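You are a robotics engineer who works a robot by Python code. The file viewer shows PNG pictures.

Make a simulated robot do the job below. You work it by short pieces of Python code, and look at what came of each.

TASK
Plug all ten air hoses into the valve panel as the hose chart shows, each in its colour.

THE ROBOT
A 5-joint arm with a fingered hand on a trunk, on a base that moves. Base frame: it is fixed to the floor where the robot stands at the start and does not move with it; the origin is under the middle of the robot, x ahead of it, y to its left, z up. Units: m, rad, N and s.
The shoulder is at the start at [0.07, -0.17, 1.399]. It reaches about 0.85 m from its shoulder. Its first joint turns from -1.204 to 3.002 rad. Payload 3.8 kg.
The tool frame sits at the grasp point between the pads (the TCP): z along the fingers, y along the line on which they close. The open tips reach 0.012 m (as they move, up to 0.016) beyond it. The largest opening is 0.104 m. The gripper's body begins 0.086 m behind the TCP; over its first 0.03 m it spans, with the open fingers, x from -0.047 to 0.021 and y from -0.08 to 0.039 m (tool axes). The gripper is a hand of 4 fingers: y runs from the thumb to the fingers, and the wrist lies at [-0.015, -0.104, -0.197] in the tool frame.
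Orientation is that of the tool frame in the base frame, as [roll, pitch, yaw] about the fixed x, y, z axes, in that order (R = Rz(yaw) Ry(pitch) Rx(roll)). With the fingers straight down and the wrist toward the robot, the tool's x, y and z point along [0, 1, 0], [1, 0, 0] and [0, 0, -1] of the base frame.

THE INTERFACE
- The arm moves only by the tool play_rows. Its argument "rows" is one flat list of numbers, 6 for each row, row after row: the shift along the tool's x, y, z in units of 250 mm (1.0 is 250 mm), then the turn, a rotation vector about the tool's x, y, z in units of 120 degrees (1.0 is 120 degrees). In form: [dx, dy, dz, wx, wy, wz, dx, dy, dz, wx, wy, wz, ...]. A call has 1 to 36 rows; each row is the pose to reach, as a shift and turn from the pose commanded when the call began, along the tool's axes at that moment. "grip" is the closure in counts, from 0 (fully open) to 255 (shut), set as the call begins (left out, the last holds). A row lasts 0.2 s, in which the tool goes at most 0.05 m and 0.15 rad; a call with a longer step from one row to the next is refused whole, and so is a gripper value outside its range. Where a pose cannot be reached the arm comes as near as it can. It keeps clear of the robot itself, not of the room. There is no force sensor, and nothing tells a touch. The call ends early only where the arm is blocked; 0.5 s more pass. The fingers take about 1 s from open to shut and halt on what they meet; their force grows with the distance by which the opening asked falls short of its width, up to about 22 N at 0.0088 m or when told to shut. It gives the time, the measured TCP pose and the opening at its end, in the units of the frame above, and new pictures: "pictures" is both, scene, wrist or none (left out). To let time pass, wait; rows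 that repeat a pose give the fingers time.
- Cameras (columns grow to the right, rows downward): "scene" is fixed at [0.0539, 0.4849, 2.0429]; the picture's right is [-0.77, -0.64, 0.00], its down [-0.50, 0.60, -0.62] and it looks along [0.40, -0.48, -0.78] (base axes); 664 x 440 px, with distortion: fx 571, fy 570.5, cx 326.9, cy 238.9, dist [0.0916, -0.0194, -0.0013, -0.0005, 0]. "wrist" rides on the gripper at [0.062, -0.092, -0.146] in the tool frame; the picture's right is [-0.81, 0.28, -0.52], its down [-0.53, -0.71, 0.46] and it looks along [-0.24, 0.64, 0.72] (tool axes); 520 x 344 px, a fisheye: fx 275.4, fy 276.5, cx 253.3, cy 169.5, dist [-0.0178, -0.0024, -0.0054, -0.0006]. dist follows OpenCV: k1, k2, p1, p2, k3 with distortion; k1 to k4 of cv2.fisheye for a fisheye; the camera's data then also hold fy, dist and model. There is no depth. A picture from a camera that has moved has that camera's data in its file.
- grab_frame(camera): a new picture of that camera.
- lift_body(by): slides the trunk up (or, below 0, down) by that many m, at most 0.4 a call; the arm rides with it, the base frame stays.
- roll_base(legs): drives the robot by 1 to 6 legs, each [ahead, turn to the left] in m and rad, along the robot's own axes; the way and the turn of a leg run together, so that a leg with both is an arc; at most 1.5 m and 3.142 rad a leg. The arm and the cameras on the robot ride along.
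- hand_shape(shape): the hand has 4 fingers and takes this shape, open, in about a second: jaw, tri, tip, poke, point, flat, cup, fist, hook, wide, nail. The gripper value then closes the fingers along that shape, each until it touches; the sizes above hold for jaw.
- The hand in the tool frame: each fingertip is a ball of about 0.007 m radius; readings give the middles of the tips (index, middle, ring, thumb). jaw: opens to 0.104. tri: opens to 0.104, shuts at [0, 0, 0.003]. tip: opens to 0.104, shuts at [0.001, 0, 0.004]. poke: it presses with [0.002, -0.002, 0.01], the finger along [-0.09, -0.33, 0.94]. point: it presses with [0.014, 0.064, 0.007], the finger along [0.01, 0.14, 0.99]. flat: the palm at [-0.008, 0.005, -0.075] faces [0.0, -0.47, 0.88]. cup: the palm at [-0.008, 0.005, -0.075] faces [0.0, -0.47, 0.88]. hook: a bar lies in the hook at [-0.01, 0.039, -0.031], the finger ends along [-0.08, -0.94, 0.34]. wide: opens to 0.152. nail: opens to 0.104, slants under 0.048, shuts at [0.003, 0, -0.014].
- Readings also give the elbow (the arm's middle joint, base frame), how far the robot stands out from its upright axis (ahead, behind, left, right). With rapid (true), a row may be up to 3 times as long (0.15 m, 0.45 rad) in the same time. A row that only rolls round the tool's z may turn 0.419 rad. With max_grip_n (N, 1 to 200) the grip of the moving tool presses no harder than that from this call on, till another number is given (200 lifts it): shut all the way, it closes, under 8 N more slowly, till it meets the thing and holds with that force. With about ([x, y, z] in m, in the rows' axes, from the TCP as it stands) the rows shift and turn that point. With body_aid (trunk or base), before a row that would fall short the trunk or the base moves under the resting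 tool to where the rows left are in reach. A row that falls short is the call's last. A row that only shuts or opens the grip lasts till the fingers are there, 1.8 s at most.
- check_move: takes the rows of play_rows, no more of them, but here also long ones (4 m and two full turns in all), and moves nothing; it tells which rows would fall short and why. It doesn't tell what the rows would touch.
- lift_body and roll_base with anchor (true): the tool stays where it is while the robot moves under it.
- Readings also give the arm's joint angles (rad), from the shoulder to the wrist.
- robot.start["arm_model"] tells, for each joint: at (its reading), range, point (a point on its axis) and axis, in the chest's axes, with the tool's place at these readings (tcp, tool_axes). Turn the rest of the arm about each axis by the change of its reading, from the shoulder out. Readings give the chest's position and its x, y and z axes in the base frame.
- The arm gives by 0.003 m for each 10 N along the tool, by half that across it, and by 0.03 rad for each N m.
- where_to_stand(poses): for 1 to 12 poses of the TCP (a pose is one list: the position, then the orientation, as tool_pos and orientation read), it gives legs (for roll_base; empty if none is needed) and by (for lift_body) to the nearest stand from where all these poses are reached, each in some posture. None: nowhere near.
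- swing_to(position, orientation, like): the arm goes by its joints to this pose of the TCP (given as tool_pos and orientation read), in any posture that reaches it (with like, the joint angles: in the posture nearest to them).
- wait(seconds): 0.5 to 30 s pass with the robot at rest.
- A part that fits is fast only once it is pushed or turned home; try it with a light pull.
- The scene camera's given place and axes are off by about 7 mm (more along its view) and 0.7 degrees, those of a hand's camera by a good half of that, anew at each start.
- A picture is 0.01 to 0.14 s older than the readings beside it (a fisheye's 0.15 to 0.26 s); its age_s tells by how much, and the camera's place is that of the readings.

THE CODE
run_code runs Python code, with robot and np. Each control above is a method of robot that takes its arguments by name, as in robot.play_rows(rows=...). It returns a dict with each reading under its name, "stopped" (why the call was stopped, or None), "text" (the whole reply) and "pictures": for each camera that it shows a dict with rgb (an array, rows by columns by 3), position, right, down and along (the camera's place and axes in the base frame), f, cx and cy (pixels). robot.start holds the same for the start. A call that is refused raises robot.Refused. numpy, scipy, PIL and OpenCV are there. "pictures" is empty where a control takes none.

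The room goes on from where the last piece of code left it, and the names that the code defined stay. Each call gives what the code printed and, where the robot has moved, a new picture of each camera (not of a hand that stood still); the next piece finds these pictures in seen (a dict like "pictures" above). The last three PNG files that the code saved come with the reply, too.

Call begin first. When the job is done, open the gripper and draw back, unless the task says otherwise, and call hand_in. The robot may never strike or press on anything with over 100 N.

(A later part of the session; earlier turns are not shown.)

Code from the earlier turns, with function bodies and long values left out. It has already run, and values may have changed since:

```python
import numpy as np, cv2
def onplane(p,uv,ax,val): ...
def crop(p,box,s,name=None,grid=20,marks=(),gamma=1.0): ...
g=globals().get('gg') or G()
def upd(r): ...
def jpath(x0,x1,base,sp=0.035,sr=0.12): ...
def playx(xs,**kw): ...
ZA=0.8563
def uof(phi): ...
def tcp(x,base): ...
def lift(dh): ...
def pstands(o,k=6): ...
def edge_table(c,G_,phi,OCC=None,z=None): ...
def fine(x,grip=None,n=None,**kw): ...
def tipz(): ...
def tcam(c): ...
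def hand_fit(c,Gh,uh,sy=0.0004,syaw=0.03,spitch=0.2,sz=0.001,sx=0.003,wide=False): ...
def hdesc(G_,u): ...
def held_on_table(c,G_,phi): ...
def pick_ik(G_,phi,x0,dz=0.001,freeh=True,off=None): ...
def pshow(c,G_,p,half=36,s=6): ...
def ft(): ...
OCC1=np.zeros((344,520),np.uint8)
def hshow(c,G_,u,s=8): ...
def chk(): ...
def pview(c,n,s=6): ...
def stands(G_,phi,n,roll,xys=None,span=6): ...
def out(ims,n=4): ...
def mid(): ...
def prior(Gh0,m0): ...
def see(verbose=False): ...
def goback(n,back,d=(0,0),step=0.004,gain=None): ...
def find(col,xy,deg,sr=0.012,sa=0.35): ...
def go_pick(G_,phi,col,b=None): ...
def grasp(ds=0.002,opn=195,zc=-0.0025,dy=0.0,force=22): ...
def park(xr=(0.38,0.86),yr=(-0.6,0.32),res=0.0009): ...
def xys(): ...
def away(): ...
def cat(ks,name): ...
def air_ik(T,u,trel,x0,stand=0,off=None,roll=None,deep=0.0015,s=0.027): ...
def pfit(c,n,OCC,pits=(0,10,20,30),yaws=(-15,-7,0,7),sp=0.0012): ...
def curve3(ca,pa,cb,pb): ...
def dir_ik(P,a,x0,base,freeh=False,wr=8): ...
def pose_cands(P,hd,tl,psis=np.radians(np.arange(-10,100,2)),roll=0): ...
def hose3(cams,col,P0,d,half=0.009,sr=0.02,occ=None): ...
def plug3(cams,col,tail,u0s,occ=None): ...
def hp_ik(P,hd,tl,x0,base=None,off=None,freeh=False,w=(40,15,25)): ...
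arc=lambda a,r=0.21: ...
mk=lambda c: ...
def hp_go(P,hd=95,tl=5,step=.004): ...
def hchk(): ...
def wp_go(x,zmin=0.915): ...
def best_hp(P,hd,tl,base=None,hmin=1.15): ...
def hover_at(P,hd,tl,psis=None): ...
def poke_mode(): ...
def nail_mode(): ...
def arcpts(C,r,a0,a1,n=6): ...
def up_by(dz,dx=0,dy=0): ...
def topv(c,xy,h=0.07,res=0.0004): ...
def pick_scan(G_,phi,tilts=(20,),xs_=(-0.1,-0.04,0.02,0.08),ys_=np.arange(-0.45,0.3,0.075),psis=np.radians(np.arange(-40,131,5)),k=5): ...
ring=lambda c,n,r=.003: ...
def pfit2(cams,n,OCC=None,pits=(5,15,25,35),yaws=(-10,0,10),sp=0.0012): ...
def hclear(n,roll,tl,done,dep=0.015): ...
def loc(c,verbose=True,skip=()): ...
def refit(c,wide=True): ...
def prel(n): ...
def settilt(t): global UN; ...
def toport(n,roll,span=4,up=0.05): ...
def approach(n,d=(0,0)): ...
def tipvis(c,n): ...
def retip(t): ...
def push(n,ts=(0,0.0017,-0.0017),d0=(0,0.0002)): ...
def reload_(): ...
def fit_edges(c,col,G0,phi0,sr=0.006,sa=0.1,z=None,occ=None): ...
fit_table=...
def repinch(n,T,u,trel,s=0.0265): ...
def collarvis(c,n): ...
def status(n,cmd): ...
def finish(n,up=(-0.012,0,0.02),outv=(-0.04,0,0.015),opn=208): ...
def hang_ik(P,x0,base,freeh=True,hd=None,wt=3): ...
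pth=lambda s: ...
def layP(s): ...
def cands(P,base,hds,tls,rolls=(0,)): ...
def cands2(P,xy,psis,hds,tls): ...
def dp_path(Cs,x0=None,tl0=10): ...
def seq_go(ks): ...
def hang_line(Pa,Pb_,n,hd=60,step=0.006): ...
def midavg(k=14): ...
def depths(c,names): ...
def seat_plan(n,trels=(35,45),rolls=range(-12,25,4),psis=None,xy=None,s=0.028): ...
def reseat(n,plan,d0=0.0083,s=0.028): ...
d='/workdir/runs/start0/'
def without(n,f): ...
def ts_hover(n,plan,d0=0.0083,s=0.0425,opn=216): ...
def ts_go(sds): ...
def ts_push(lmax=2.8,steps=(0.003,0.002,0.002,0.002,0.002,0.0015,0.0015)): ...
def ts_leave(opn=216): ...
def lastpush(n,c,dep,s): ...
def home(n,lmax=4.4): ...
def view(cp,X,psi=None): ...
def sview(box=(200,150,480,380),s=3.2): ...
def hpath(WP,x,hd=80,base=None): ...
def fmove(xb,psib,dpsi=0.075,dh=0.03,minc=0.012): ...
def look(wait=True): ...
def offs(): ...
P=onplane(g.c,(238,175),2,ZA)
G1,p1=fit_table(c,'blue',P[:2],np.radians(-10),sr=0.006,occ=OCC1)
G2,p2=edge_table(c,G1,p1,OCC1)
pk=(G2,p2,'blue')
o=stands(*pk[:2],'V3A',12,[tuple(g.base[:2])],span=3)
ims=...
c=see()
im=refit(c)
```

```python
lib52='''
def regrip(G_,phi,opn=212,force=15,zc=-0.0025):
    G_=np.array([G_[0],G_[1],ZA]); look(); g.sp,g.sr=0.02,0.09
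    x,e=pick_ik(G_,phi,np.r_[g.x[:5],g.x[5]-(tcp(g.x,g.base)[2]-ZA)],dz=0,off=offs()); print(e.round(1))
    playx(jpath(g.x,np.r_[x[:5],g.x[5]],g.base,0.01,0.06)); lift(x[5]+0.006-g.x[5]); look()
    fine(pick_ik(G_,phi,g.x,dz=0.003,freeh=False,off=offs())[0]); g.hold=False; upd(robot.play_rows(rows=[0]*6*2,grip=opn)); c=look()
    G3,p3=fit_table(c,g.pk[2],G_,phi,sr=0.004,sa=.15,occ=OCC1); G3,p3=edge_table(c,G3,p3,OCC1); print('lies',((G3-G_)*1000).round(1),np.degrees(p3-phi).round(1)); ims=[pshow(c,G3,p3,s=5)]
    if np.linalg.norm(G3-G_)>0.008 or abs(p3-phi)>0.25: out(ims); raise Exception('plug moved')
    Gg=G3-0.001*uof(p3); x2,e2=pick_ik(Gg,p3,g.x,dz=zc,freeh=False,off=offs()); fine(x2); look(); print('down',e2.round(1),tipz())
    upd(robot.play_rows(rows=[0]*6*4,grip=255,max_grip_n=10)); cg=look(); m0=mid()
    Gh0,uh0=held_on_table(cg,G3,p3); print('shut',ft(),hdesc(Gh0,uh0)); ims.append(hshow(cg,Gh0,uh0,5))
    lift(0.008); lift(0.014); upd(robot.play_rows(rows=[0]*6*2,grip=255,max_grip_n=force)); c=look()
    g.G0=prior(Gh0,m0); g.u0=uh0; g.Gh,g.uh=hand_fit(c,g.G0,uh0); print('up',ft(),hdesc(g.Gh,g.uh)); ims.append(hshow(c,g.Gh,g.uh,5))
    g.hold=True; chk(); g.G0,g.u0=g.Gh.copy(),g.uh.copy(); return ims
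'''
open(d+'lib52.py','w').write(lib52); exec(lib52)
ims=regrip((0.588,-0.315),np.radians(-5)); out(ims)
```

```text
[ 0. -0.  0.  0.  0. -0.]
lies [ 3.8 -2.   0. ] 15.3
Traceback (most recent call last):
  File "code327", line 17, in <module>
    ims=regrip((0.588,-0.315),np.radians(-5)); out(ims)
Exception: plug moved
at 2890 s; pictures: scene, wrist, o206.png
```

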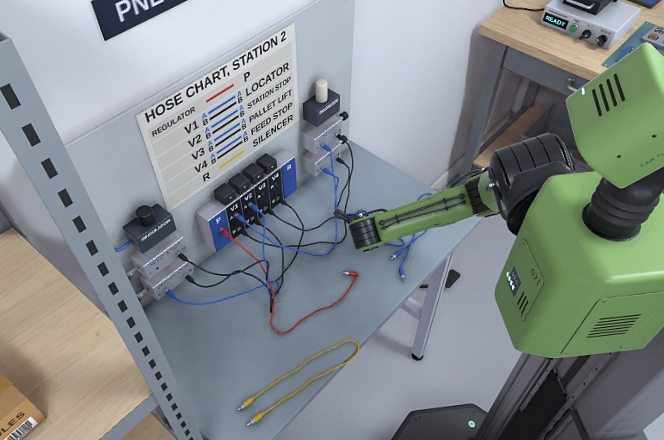

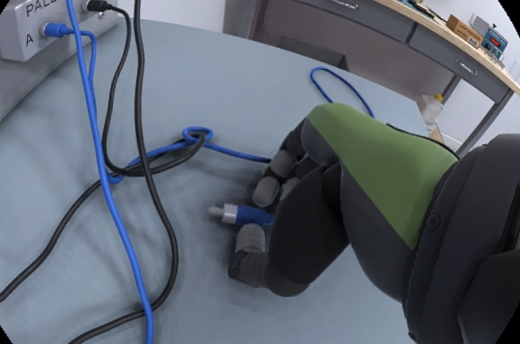

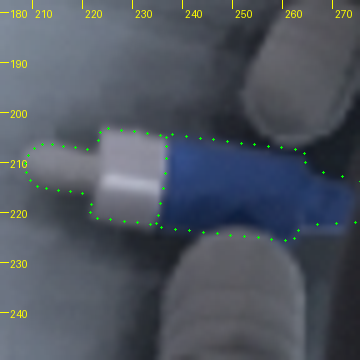

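```python
c=look(); G3,p3=fit_table(c,'blue',(0.592,-0.317),np.radians(10),sr=0.003,sa=.1,occ=OCC1); G3,p3=edge_table(c,G3,p3,OCC1); print(G3,np.degrees(p3))
Gg=G3-0.001*uof(p3); x,e=pick_ik(Gg,p3,g.x,dz=0.003,freeh=False,off=offs()); xf,ef=pick_ik(Gg,p3,g.x,dz=0.003,off=offs()); print(e.round(1),ef.round(1),xf[5]-g.x[5])
for ph in (3,6,8): print(ph,pick_ik(Gg,np.radians(ph),g.x,dz=0.003,freeh=False,off=offs())[1].round(1))
```

```text
[ 0.5917 -0.317   0.8563] 10.58085632924818
[ 0.  -0.   0.   0.3  3.7 -0.1] [ 0.  0.  0.  0.  0. -0.] -0.02873308698290411
3 [ 0.  -0.   0.   0.2  2.2 -0.1]
6 [ 0.  -0.   0.   0.2  2.8 -0.1]
8 [ 0.  -0.   0.   0.3  3.2 -0.1]
at 2891 s; pictures: scene, wrist
```

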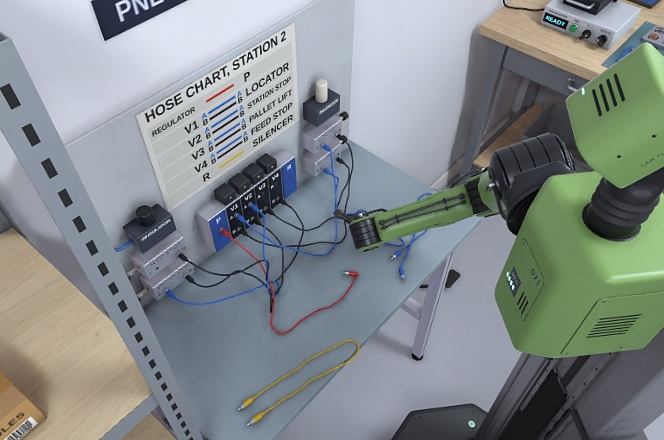

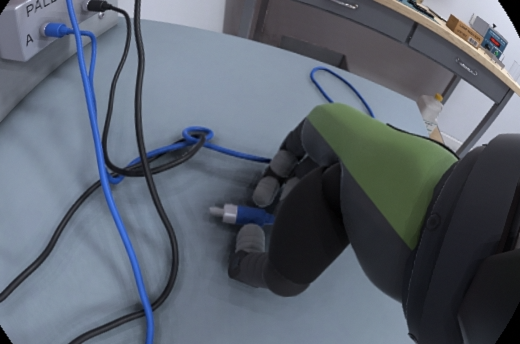

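```python
def closeup(G3,p3,ph,force=15,zc=-0.0025):
    Gg=G3-0.001*uof(p3); fine(pick_ik(Gg,ph,g.x,dz=0.003,freeh=False,off=offs())[0]); look()
    x2,e2=pick_ik(Gg,ph,g.x,dz=zc,freeh=False,off=offs()); fine(x2); c=look(); print('down',e2.round(1),tipz()); ims=[pshow(c,G3,p3,s=4)]
    upd(robot.play_rows(rows=[0]*6*4,grip=255,max_grip_n=10)); cg=look(); m0=mid()
    Gh0,uh0=held_on_table(cg,G3,ph); print('shut',ft(),hdesc(Gh0,uh0)); ims.append(hshow(cg,Gh0,uh0,5))
    lift(0.008); lift(0.014); upd(robot.play_rows(rows=[0]*6*2,grip=255,max_grip_n=force)); c=look()
    g.G0=prior(Gh0,m0); g.u0=uh0; g.Gh,g.uh=hand_fit(c,g.G0,uh0); print('up',ft(),hdesc(g.Gh,g.uh)); ims.append(hshow(c,g.Gh,g.uh,5))
    g.hold=True; chk(); g.G0,g.u0=g.Gh.copy(),g.uh.copy(); return ims
out(closeup(G3,p3,np.radians(7)))
```

```text
down [ 0.  -0.   0.   0.3  3.7 -0.1] [0.8579, 0.8582]
shut idx [  4.7  10.2 -15.7] th [  3.8 -12.4 -15.8] gap 22.6 G [  4.1  -2.1 -13.8] tilt 17.5 yaw -2.9 tip [28.9 -3.4 -6. ]
priors [  3.5  -2.3 -12.8] [  3.5  -2.4 -12.1]
up idx [  4.6   9.5 -14.3] th [  2.7 -12.1 -15.3] gap 21.7 G [  4.   -2.4 -12.3] tilt 18.0 yaw -3.3 tip [28.7 -3.9 -4.3]
at 2899 s; pictures: scene, wrist, o207.png
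```

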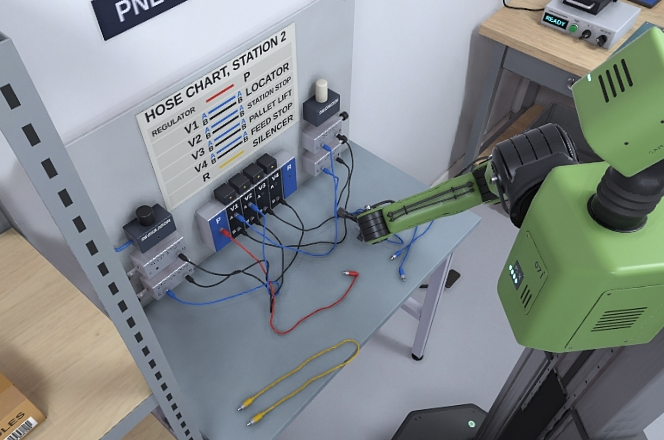

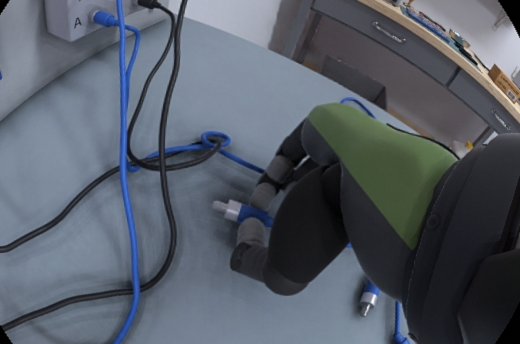

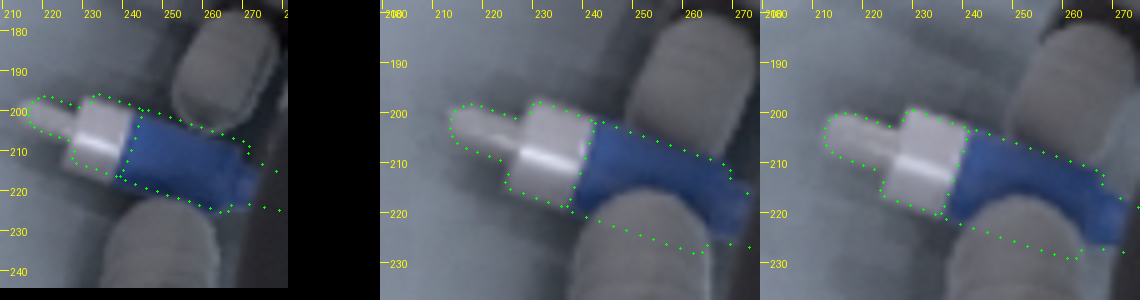

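```python
_home1=globals().get('_home1') or home
def home(n,lmax=4.4):
    upd(robot.play_rows(rows=[0]*6,grip=255,max_grip_n=200)); return _home1(n,lmax)
ims=toport('V3A',12,span=3); print(ft()); out(ims+[hshow(g.c,g.Gh,g.uh,5)])
```

```text
0.84 0.8 [ 0.4507  0.583   1.2059 -1.7474  2.252   1.412 ] (10, 12.0, 12.6, 0.012)
move tal clear 0.082 box [ 0.58 -0.33  0.94] [ 0.65 -0.16  1.12]
loc 3 [-0.6 -0.2  0.4] hand G [  3.9  -2.4 -12. ] tilt 20.5 yaw -0.8 tip [28.2 -2.8 -2.9]
tip [-49.7  -5.9  -3.1] axis [ 1.  -2.6] gap 21.7
final roll 13.5 clear 0.009 err 0.00 elbow 1.17
loc 2 [-0.5 -0.1  0.4] hand G [  4.7  -2.3 -11.3] tilt 12.5 yaw -0.3 tip [30.1 -2.4 -5.7]
loc: no ports
hand G [  4.4  -2.3 -11.8] tilt 13.2 yaw -1.1 tip [29.7 -2.8 -5.9]
loc: no ports
tip [-4.5  1.  -0. ] axis [ 0.3 -0.1] gap 20.9
idx [  4.4   8.9 -14.2] th [  3.1 -12.  -14.6] gap 20.9
at 2914 s; pictures: scene, wrist, o208.png
```

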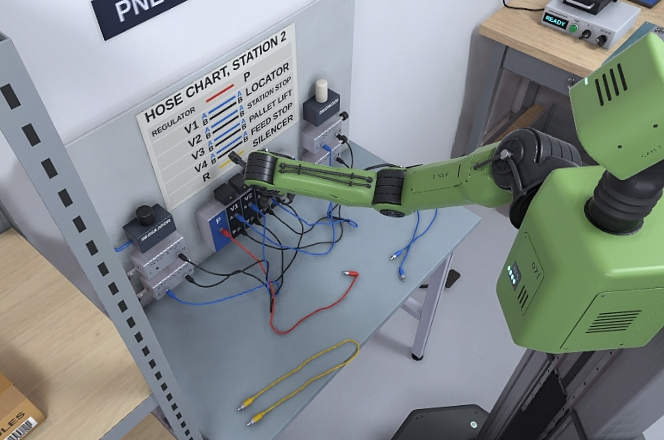

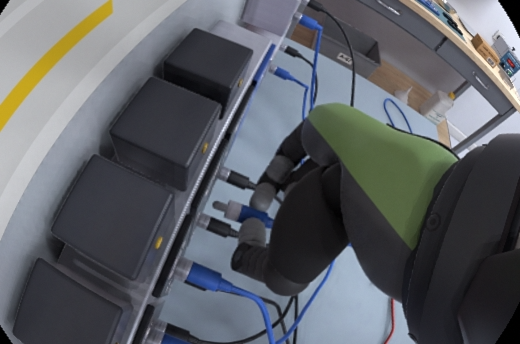

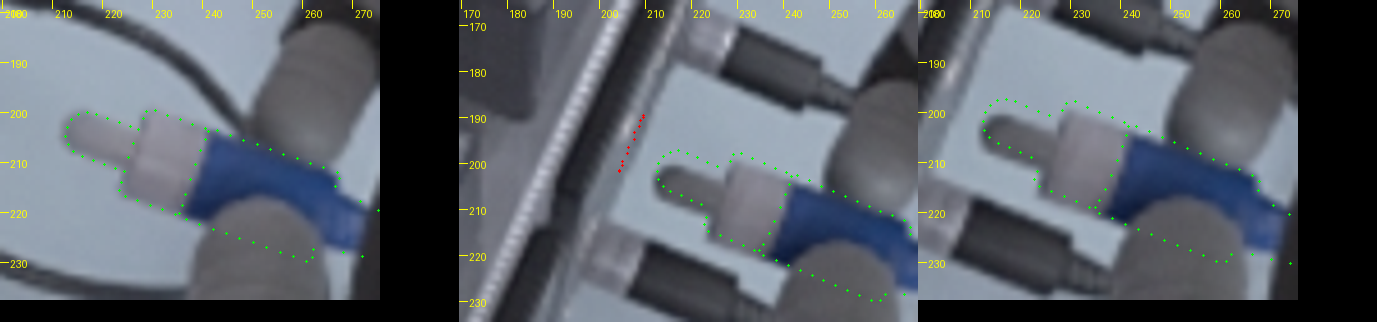

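```python
n='V3A'; c=g.c; G0=np.array([0.0039,-0.0023,-0.0118]); u0=np.array([np.cos(.355),-0.01,np.sin(.355)]); u0/=np.linalg.norm(u0)
g.Gh,g.uh=hand_fit(c,G0,u0,syaw=0.035,sy=0.0003,sz=0.002,spitch=0.08); print(hdesc(g.Gh,g.uh)); ims=[hshow(c,g.Gh,g.uh,5)]; g.u0=g.uh.copy(); prel(n)
goback(n,0.010,(0,0),gain=1); c=see(True); g.Gh,g.uh=hand_fit(c,g.Gh,g.uh,syaw=0.03,sy=0.0002,sz=0.001,spitch=0.04); print(hdesc(g.Gh,g.uh)); prel(n)
goback(n,0.004,(0,0)); c=see(True); prel(n); out(ims+[pview(c,n,4)])
```

```text
G [  3.5  -2.3 -11.8] tilt 20.9 yaw -1.3 tip [27.8 -2.9 -2.5]
tip [-5.6  1.8 -3.6] axis [ 1.9 -7.6] gap 20.9
loc: no ports
G [  4.4  -2.3 -11.8] tilt 16.3 yaw -0.9 tip [29.3 -2.8 -4.5]
tip [-8.9 -1.8  1.3] axis [-1.7  4.4] gap 21.4
loc: no ports
tip [-3.2 -0.6  1.8] axis [0.  0.2] gap 21.4
at 2919 s; pictures: scene, wrist, o209.png
```

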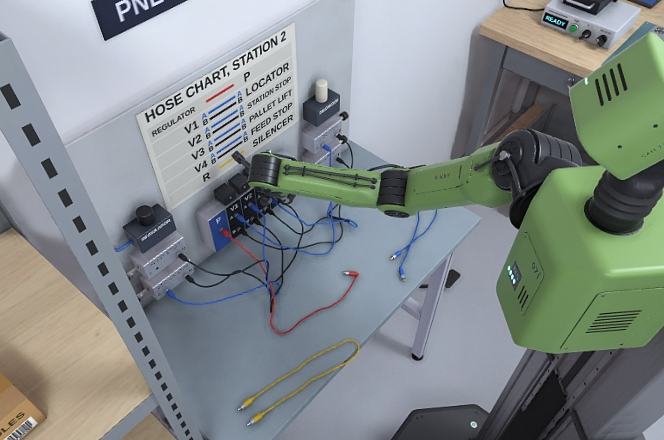

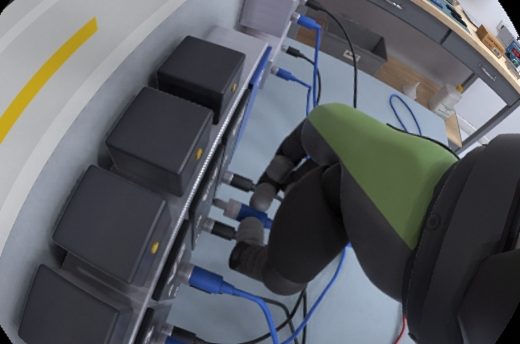

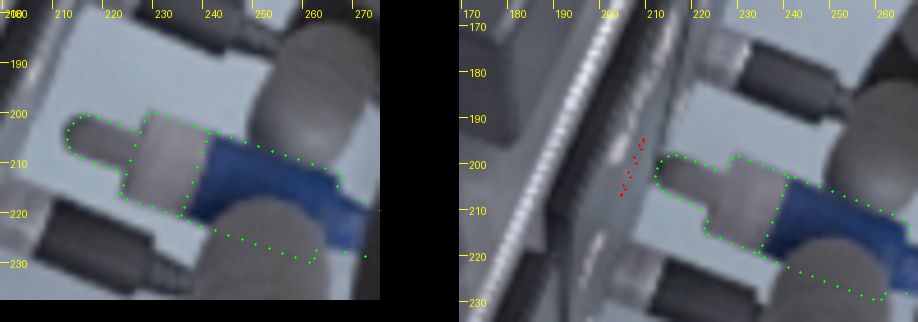

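```python
Ga,ua=g.Gh.copy(),g.uh.copy(); Gb=np.array([0.0035,-0.0023,-0.0118]); ub=g.u0.copy()
t=tcam(c); raw=crop(t,(200,178,276,238),8,grid=10,gamma=.6)
out([hshow(c,Ga,ua,8),hshow(c,Gb,ub,8),raw],3)
```

```text
at 2919 s; pictures: o210.png
```

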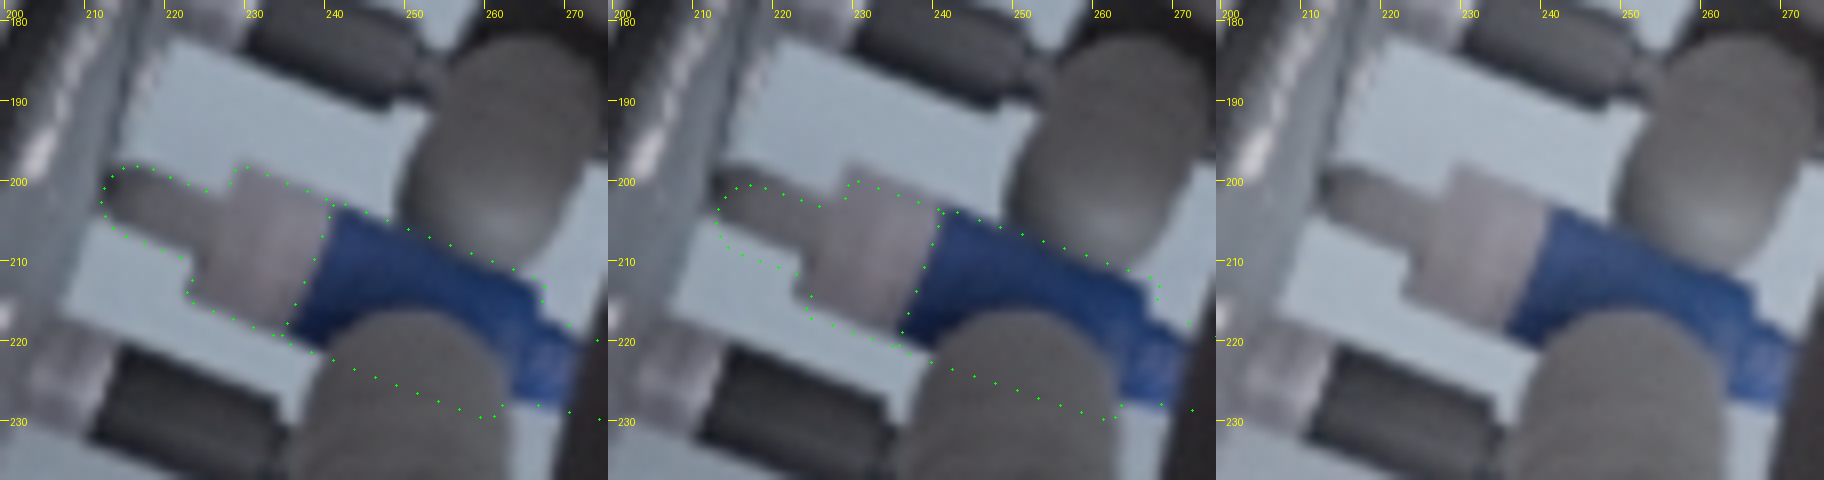

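```python
upd(robot.play_rows(rows=[0]*6,grip=255,max_grip_n=200)); c=see(); g.u0=g.uh.copy(); refit(c,False); prel(n); g.u0=g.uh.copy()
ims,ok=push('V3A',ts=(0,-0.0017,0.0017),d0=(0,0.0007))
if ok: ims+=finish('V3A')
out(ims)
```

```text
hand G [  4.1  -2.3 -11.2] tilt 13.9 yaw -1.1 tip [29.3 -2.8 -4.9]
tip [-3.4 -0.6  2.2] axis [-0.2  2.6] gap 20.4
cmd 3.8 hand [2.8 0.8 0.8] slip 1.5 side -0.5 depth 1.3 lean -0.1 gap 19.9
cmd 6.3 hand [3.7 1.5 1.8] slip 2.3 side 0.5 depth 1.4 lean 0.7 gap 19.2
not entered at 0
hand G [  3.   -2.3 -11. ] tilt 10.9 yaw 2.4 tip [28.5 -1.2 -6.1]
cmd 3.8 hand [ 3.2 -0.1  1.1] slip 1.3 side 0.0 depth 1.9 lean 0.1 gap 19.9
cmd 6.3 hand [4.1 0.6 0.6] slip 1.5 side 0.0 depth 2.6 lean 0.8 gap 19.0
pivot roll 10.2 -> 13.9
cmd 9.3 hand [ 5.7 -0.1  1.2] slip 2.3 side -2.0 depth 3.4 lean 1.0 gap 19.7
cmd 12.3 hand [ 7.4 -0.4  2. ] slip 2.8 side -1.0 depth 4.7 lean 1.8 gap 19.7
cmd 14.3 hand [ 8.2 -0.   2.4] slip 3.0 side -0.5 depth 5.2 lean 2.1 gap 19.7
cmd 16.3 hand [ 9.3 -0.2  2.1] slip 3.5 side -1.5 depth 5.8 lean 2.5 gap 19.7
cmd 18.3 hand [12.5  0.1  2.2] slip 3.3 side -0.5 depth 9.2 lean 2.1 gap 19.7
cmd 20.1 hand [13.  -0.2  2.8] slip 3.3 side -0.5 depth 9.8 lean 2.4 gap 19.7
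cmd 21.9 hand [12.6  0.1  3. ] slip 3.8 side -2.0 depth 8.8 lean 2.8 gap 18.9
cmd 23.7 hand [14.   0.4  2.9] slip 4.5 side -2.5 depth 9.5 lean 3.3 gap 19.8
cmd 13.6 hand [13.4 -0.   3.1] slip 3.8 side -2.0 depth 9.6 lean -0.4 gap 21.0
loc 1 [-0.6 -0.1 -0.1] V3A depth 9.0 mm
at 2949 s; pictures: scene, wrist, o211.png
```

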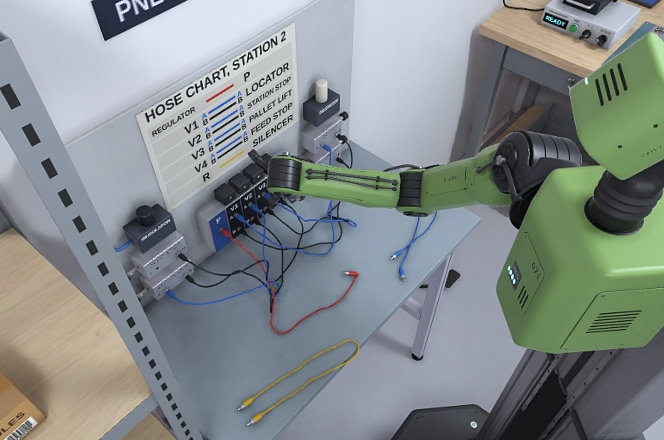

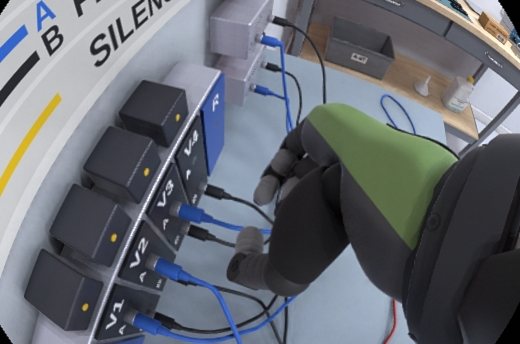

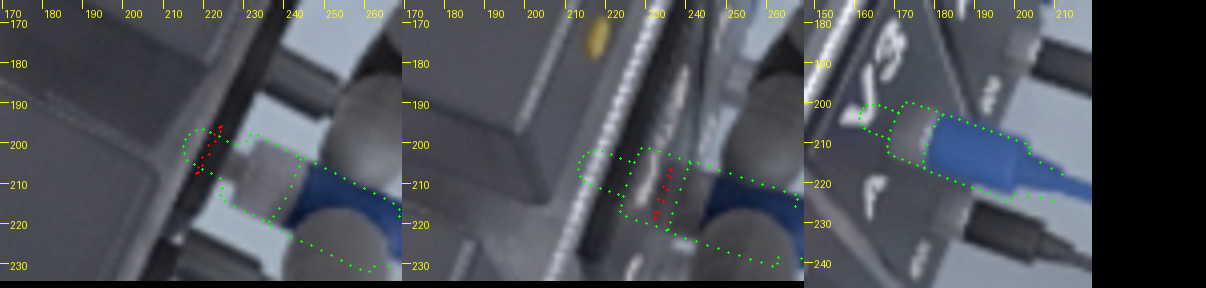

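```python
park(xr=(0.38,0.82),yr=(-0.6,0.28),res=0.0007)
pkB=find('blue',(0.443,-0.275),145); pkA=find('blue',(0.488,-0.318),85); pkR=find('red',(0.54,-0.195),30,sr=0.02)
print('B->V4A'); oB=stands(*pkB[:2],'V4A',12,xys(),span=3); pstands(oB,3)
LEFT=[(x,y) for x in (-0.03,0.02,0.06,0.09) for y in (0.0,0.05,0.1,0.15,0.2)]
print('B->FEEDA'); oF=stands(*pkB[:2],'FEEDA',-4,LEFT,span=5); pstands(oF,3)
print('R->REG'); oR=stands(*pkR[:2],'REG',0,LEFT,span=5); pstands(oR,3)
```

```text
blue [ 0.4431 -0.2762] 134
blue [ 0.4861 -0.3186] 83
red [ 0.536  -0.1937] 21
B->V4A
2.8 [ 0.09 -0.45  1.31] 1.22 [-0.73  0.51  1.84 -0.4   1.14  1.42] [ 0.55  0.61  0.98 -1.79  2.58  1.42] 12
3.0 [ 0.05 -0.15  1.  ] 0.74 [-1.    0.76  1.43  0.34  1.16  1.44] [ 0.43  0.6   1.2  -1.67  2.23  1.42] 12
3.0 [ 0.05 -0.15  1.  ] 0.74 [-1.    0.77  1.43  0.34  1.17  1.44] [ 0.44  0.6   1.22 -1.7   2.22  1.41] 12
B->FEEDA
3.2 [0.02 0.05 1.09] 1.27 [-0.94  0.73  0.48  1.22  1.2   1.4 ] [ 0.48  0.88  0.83 -1.79  2.35  1.38] -4
3.21 [0.02 0.1  1.  ] 1.18 [-0.98  0.82  0.46  1.3   1.22  1.35] [ 0.43  0.85  0.91 -1.77  2.34  1.4 ] -4
3.21 [0.06 0.   1.13] 1.31 [-0.92  0.61  0.65  1.02  1.11  1.44] [ 0.44  0.81  0.89 -1.85  2.46  1.41] -4
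R->REG
3.07 [-0.03  0.15  1.  ] 1.0 [-0.6   0.76  1.15 -0.83  2.68  1.44] [ 0.64  0.85  0.8  -1.62  2.14  1.44] 5
3.08 [-0.03  0.2   0.61] 0.92 [-0.36  0.79  1.08 -0.68  2.24  1.44] [ 0.66  0.86  0.9  -1.69  2.06  1.4 ] 5
3.16 [0.02 0.2  0.61] 0.83 [-0.47  0.82  1.45 -0.98  2.33  1.4 ] [ 0.54  0.77  1.2  -1.85  2.11  1.42] 5
at 2954 s; pictures: scene, wrist, o212.png
```

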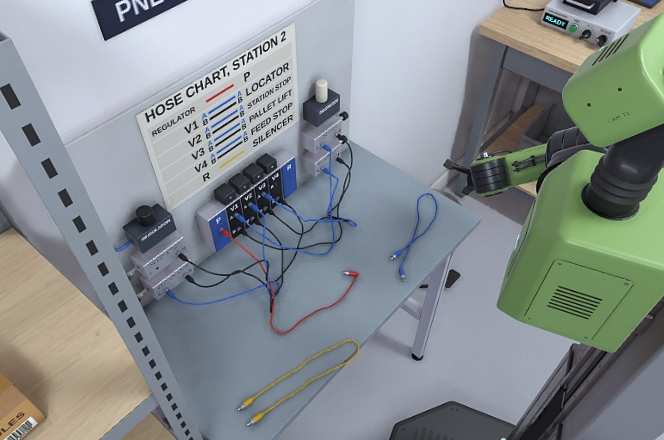

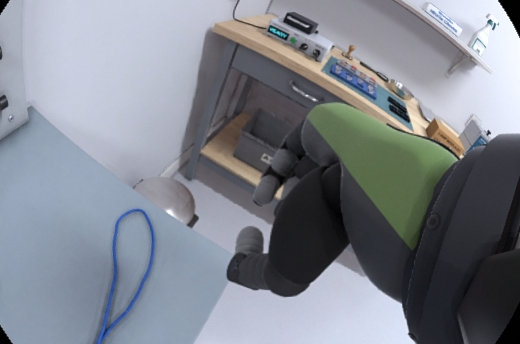

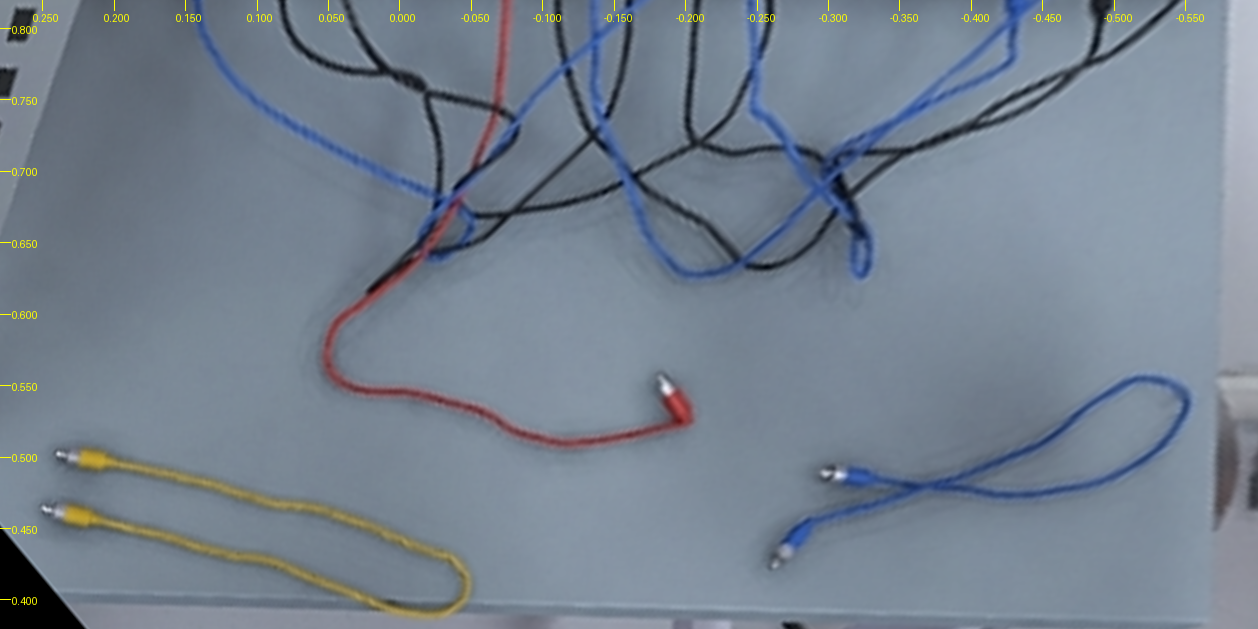

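```python
ims=[go_pick(*pkB,(g.base[0],g.base[1],1.0))]; out(ims); print(g.base,g.x.round(2))
```

```text
move latlatlatlatlat clear 0.074 box [ 0.38 -0.49  0.93] [ 0.47 -0.3   1.07]
plug [ 0.4435 -0.2777  0.8563] 136.8 moved [ 0.4 -1.4  0. ]
[ 0.0529 -0.1531  1.01  ] [-0.98  0.79  1.28  0.48  1.2   1.48]
at 2975 s; pictures: scene, wrist, o213.png
```

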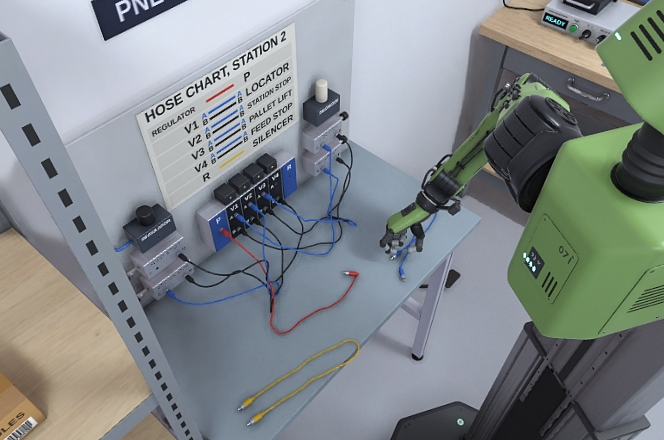

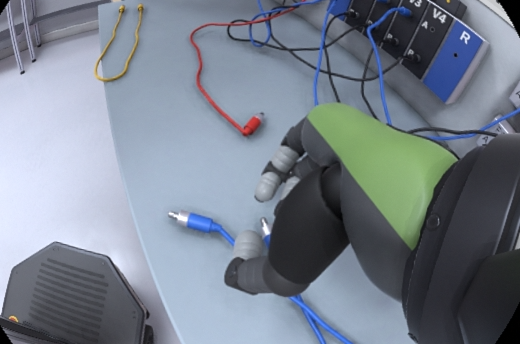

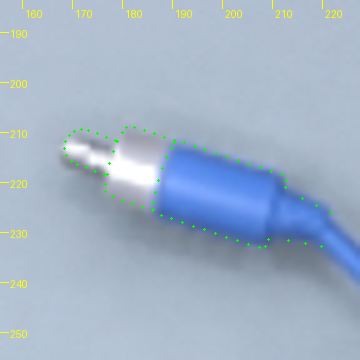

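```python
ims=grasp(ds=0.001,opn=203,force=17); out(ims)
```

```text
refit [-0.8  1.3  0. ] 3.9
trunk fix [-0.  -0.   0.1 -0.3  6.1 -0.9] -0.0201
down [-0.  -0.   0.  -0.1  1.3 -0.2] [0.8573, 0.8592]
shut idx [  4.   12.6 -16.9] th [  4.5  -9.4 -17.3] gap 22.0 G [  1.2  -6.  -16.7] tilt 20.3 yaw 6.1 tip [25.4 -3.2 -7.7]
priors [  1.   -6.7 -14.4] [  1.   -0.2 -12.1]
up idx [  4.6  11.5 -14. ] th [  3.6  -9.8 -15.6] gap 21.4 G [  0.4  -3.3 -14.4] tilt 22.6 yaw 6.0 tip [24.3 -0.6 -4.4]
at 2988 s; pictures: scene, wrist, o214.png
```

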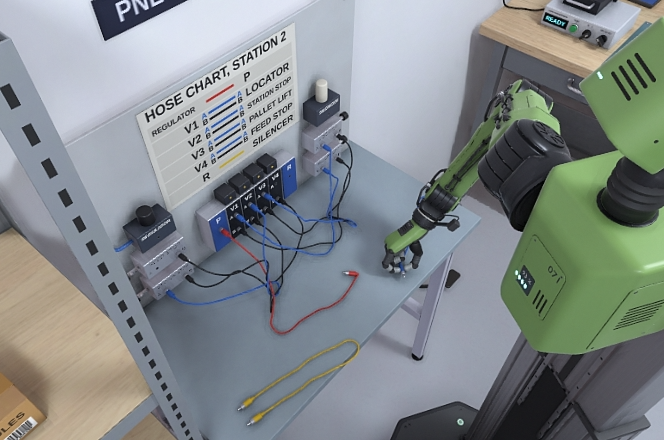

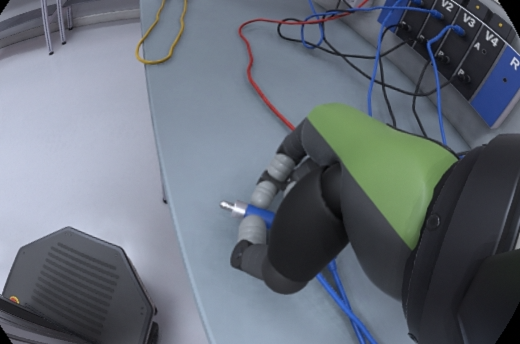

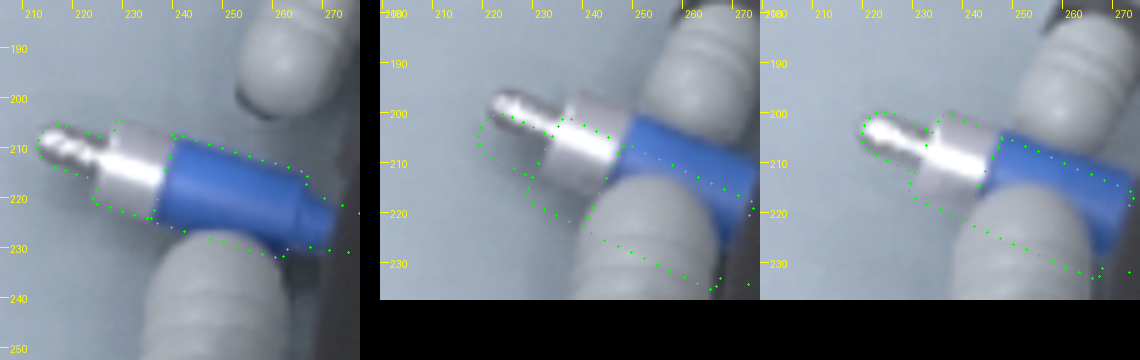

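```python
try: ims=regrip((0.445,-0.25),np.radians(132),force=17); out(ims)
except Exception as e: print(e)
```

```text
[ 0. -0. -0. -0. -0.  0.]
lies [ 1.1 -2.4  0. ] -1.0
down [-0.  -0.   0.  -0.1  0.7 -0.1] [0.8587, 0.8589]
shut idx [  4.4  10.3 -16.1] th [  3.9 -11.4 -17.8] gap 21.8 G [  2.   -3.7 -15.9] tilt 20.6 yaw 4.7 tip [26.3 -1.5 -6.8]
priors [  2.3  -4.6 -13.5] [  2.3  -2.6 -11.9]
up idx [  4.5   8.7 -13.3] th [  4.3 -11.6 -15.9] gap 20.5 G [  1.3  -3.2 -14.2] tilt 26.3 yaw 4.2 tip [24.6 -1.2 -2.7]
at 3000 s; pictures: scene, wrist, o215.png
```

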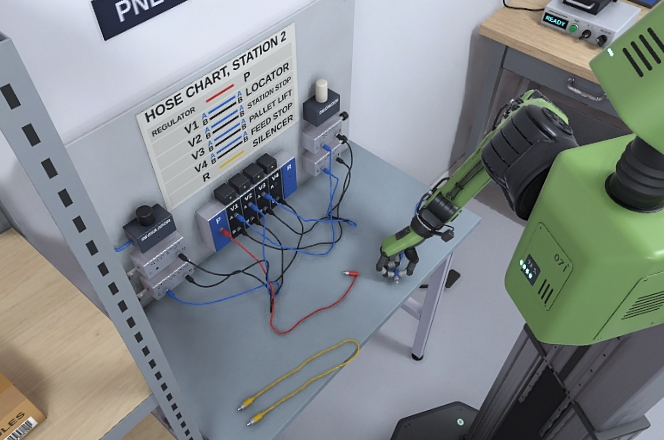

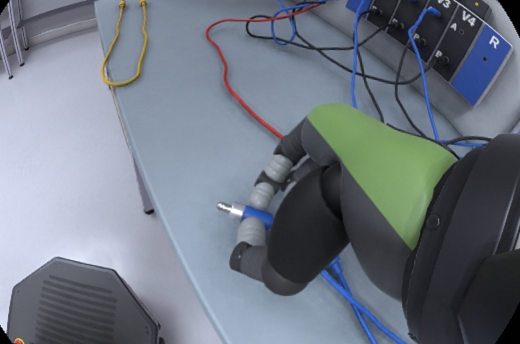

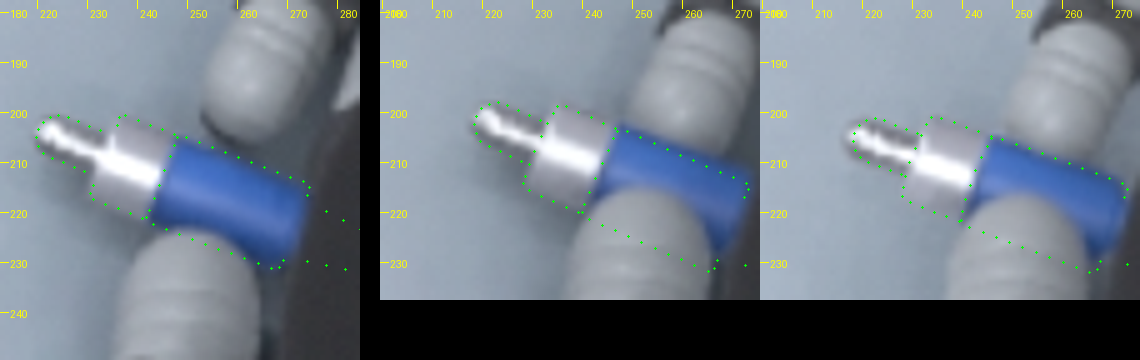

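```python
def regrip(G_,phi,opn=208,force=17,ds=0.001):
    G_=np.array([G_[0],G_[1],ZA]); look(); g.sp,g.sr=0.02,0.09
    x,e=pick_ik(G_,phi,np.r_[g.x[:5],g.x[5]-(tcp(g.x,g.base)[2]-ZA)],dz=0,off=offs())
    playx(jpath(g.x,np.r_[x[:5],g.x[5]],g.base,0.01,0.06)); lift(x[5]+0.006-g.x[5]); look()
    fine(pick_ik(G_,phi,g.x,dz=0.003,freeh=False,off=offs())[0]); g.hold=False; upd(robot.play_rows(rows=[0]*6*2,grip=opn))
    fine(pick_ik(G_-0.003*uof(phi),phi,g.x,dz=0.005,freeh=False,off=offs())[0]); c=look()
    G3,p3=fit_table(c,g.pk[2],G_,phi,sr=0.004,sa=.15,occ=OCC1); G3,p3=edge_table(c,G3,p3,OCC1); print('lies',((G3-G_)*1000).round(1),np.degrees(p3-phi).round(1)); ims=[pshow(c,G3,p3,s=4)]
    if np.linalg.norm(G3-G_)>0.009 or abs(p3-phi)>0.25: out(ims); raise Exception('plug moved')
    return ims+closeup(G3-(ds-0.001)*uof(p3),p3,p3,force=force,zc=-0.0015)
ims=regrip((0.445,-0.25),np.radians(133),ds=0.0015); out(ims)
```

```text
lies [-3.2 -3.2  0. ] -2.9
down [ 0.   0.  -0.   0.1 -0.8  0.1] [0.8576, 0.8604]
shut idx [  3.8  10.8 -14.1] th [  3.6 -12.4 -16.2] gap 23.3 G [  2.   -3.2 -14.4] tilt 22.3 yaw 3.9 tip [26.  -1.5 -4.5]
priors [  1.9  -4.6 -13.6] [  1.9  -3.3 -11.7]
up idx [  4.2   9.  -13.9] th [  3.1 -13.3 -14.9] gap 22.3 G [  1.7  -3.8 -13.9] tilt 28.1 yaw 1.9 tip [24.7 -2.9 -1.7]
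at 3015 s; pictures: scene, wrist, o216.png
```

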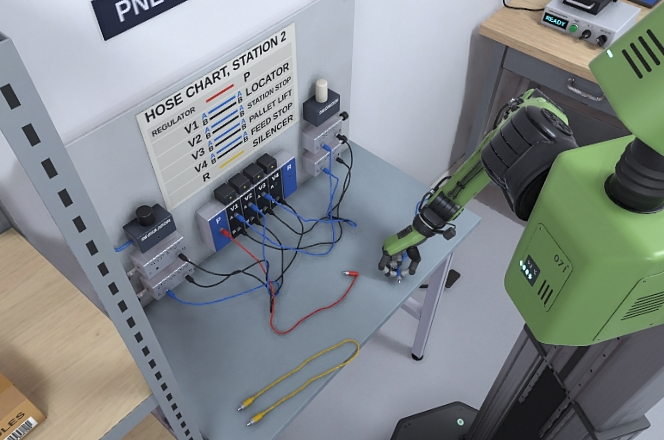

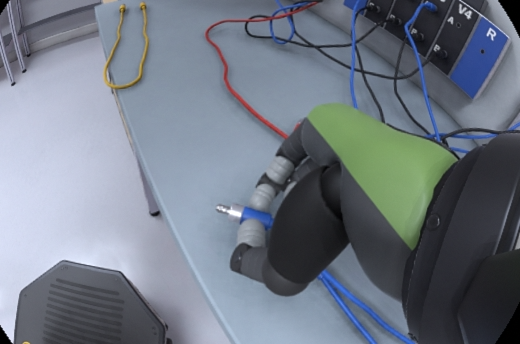

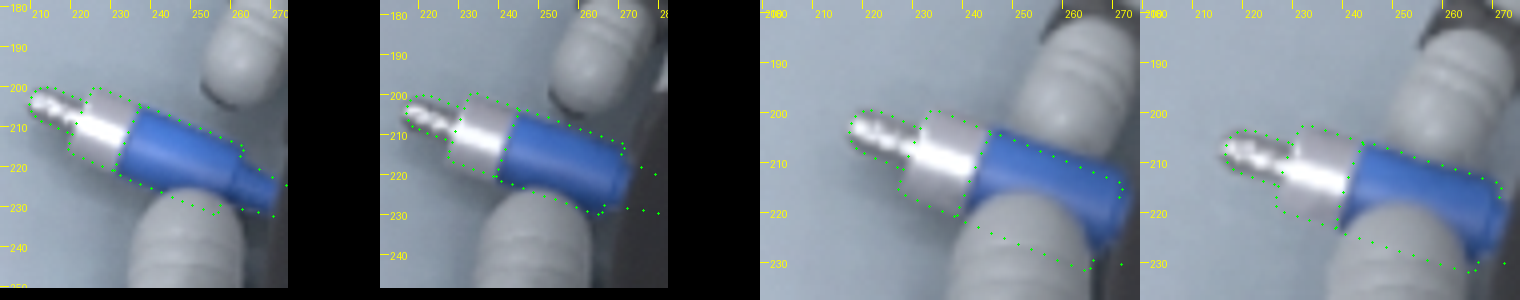

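```python
ims=toport('V4A',12,span=3); print(ft()); out(ims+[hshow(g.c,g.Gh,g.uh,5)])
```

```text
0.94 0.77 [ 0.3545  0.5969  1.2019 -1.6028  2.3059  1.4429] (11, 12.0, 12.6, 0.013)
move taltaltaltal clear 0.094 box [ 0.44 -0.28  0.95] [ 0.65 -0.21  1.06]
loc 2 [-0.4 -0.8  0.1] hand G [  1.9  -2.3 -11.3] tilt 20.2 yaw 0.8 tip [26.3 -1.9 -2.3]
tip [-49.5  -6.8  -3. ] axis [-1.2  1.7] gap 20.4
final roll 11.6 clear 0.009 err 0.00 elbow 1.11
loc 1 [-0.4 -0.7  0.1] hand G [  1.6  -2.3 -11.3] tilt 21.0 yaw -0.2 tip [25.9 -2.3 -2. ]
loc: no ports
hand G [  1.2  -2.3 -11.3] tilt 23.0 yaw -0.4 tip [25.2 -2.5 -1.2]
loc: no ports
tip [-4.   0.3 -0.3] axis [ 0.1 -0. ] gap 20.2
idx [  4.3   8.7 -14.1] th [  3.6 -11.5 -15.1] gap 20.2
at 3039 s; pictures: scene, wrist, o217.png
```

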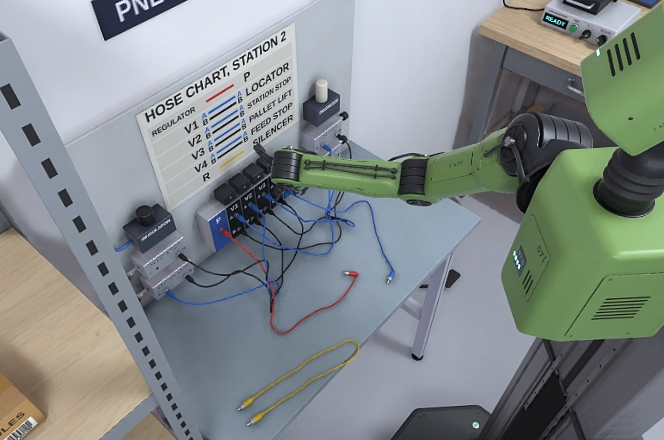

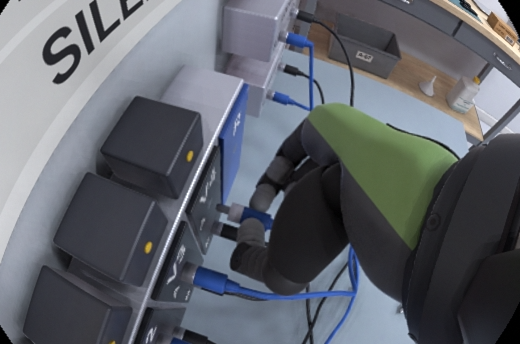

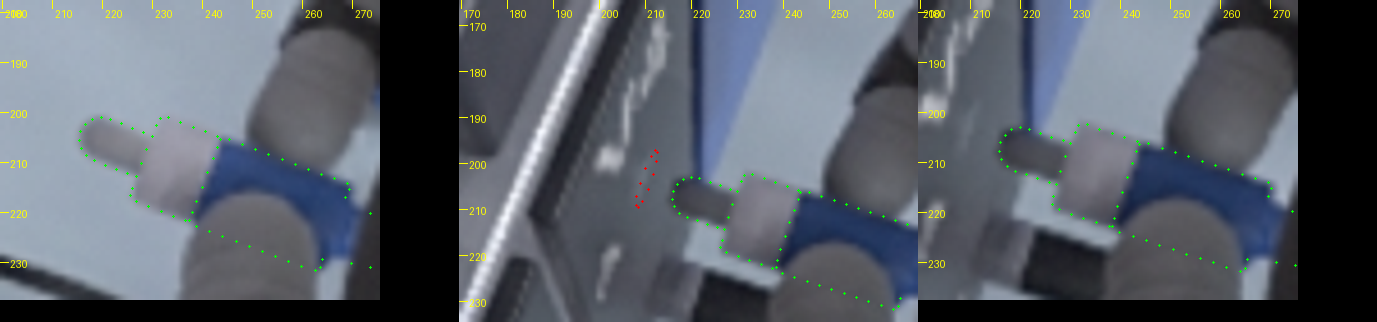

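```python
g.u0=g.uh.copy(); ims,ok=push('V4A',ts=(0,-0.0017,0.0017),d0=(-0.0002,0.0008))
if ok: ims+=finish('V4A')
out(ims)
```

```text
cmd 3.8 hand [1.9 0.2 1.3] slip 0.8 side -0.5 depth 1.2 lean 0.6 gap 21.4
not entered at 0
hand G [  1.1  -2.3 -11.7] tilt 23.1 yaw 0.2 tip [25.  -2.2 -1.5]
cmd 3.8 hand [ 3.6 -0.3  1.3] slip 0.2 side -1.0 depth 3.4 lean 0.4 gap 21.0
cmd 6.3 hand [4.5 1.1 1.4] slip 1.3 side -2.0 depth 3.2 lean 1.1 gap 20.2
cmd 9.3 hand [5.6 1.1 2. ] slip 1.3 side -2.0 depth 4.4 lean 1.6 gap 20.5
cmd 12.3 hand [7.  0.5 2.5] slip 2.5 side -1.5 depth 4.5 lean 2.2 gap 19.4
cmd 14.3 hand [7.9 0.2 2.1] slip 2.3 side -1.5 depth 5.6 lean 2.5 gap 21.2
cmd 16.3 hand [11.2  0.8  1.3] slip 2.3 side -1.5 depth 9.0 lean 1.7 gap 21.2
cmd 18.3 hand [11.7  1.   1.5] slip 2.3 side -1.5 depth 9.4 lean 2.6 gap 21.2
cmd 20.1 hand [11.7  1.   1.6] slip 2.5 side -1.5 depth 9.2 lean 3.1 gap 21.2
cmd 10.6 hand [10.3  1.2  1.6] slip 1.3 side -1.0 depth 9.1 lean 0.0 gap 20.2
loc: no ports
V4A depth 9.4 mm
at 3063 s; pictures: scene, wrist, o218.png
```

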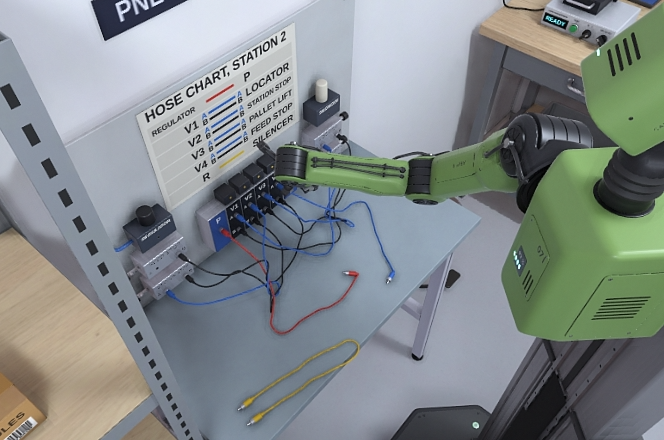

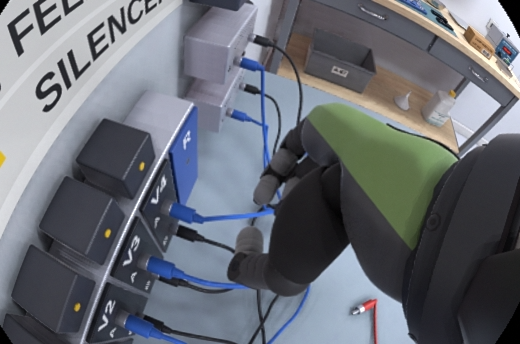

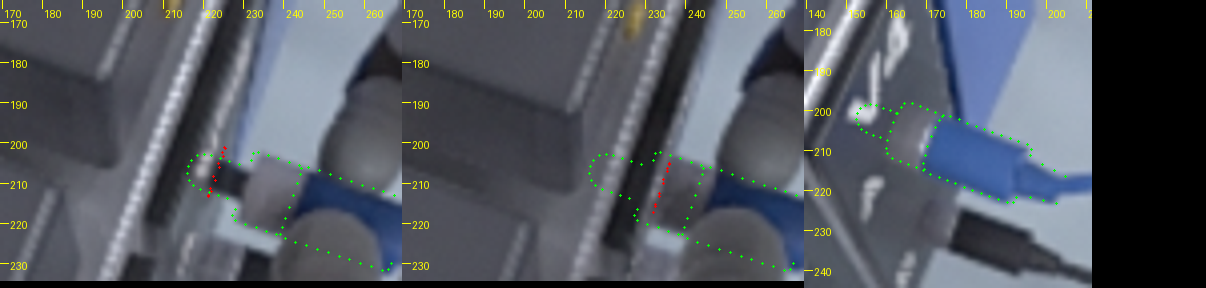

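```python
park(xr=(0.38,0.82),yr=(-0.6,0.28),res=0.0007)
P=onplane(g.S,(390,277),2,ZA); pkA=find('blue',P[:2],120,sa=0.6)
LEFT=[(x,y) for x in (0.0,0.03,0.06,0.09) for y in (-0.05,0.0,0.05,0.1,0.15)]
oF=stands(*pkA[:2],'FEEDA',-5,LEFT,span=4); pstands(oF,6)
```

```text
blue [ 0.4569 -0.2529] 119
2.96 [0.   0.15 0.87] 1.13 [-0.88  0.91  0.47  1.16  1.42  1.36] [ 0.44  0.89  0.86 -1.71  2.27  1.38] -5
2.97 [0.03 0.1  0.96] 1.18 [-0.83  0.74  0.5   1.05  1.32  1.42] [ 0.4   0.84  0.95 -1.8   2.35  1.4 ] -5
3.04 [0.03 0.15 0.87] 1.05 [-0.88  0.85  0.51  1.12  1.37  1.37] [ 0.4   0.8   1.04 -1.77  2.31  1.4 ] -1
3.12 [0.   0.1  0.96] 1.22 [-0.83  0.8   0.49  1.07  1.38  1.4 ] [ 0.48  0.91  0.79 -1.72  2.3   1.38] -5
3.25 [0.03 0.05 0.92] 1.27 [-0.86  0.76  0.8   0.79  1.31  1.44] [ 0.45  0.86  0.86 -1.8   2.38  1.4 ] -5
3.32 [0.   0.05 1.  ] 1.31 [-0.8   0.74  0.6   0.91  1.35  1.44] [ 0.53  0.94  0.73 -1.76  2.3   1.36] -5
at 3067 s; pictures: scene, wrist, o219.png
```

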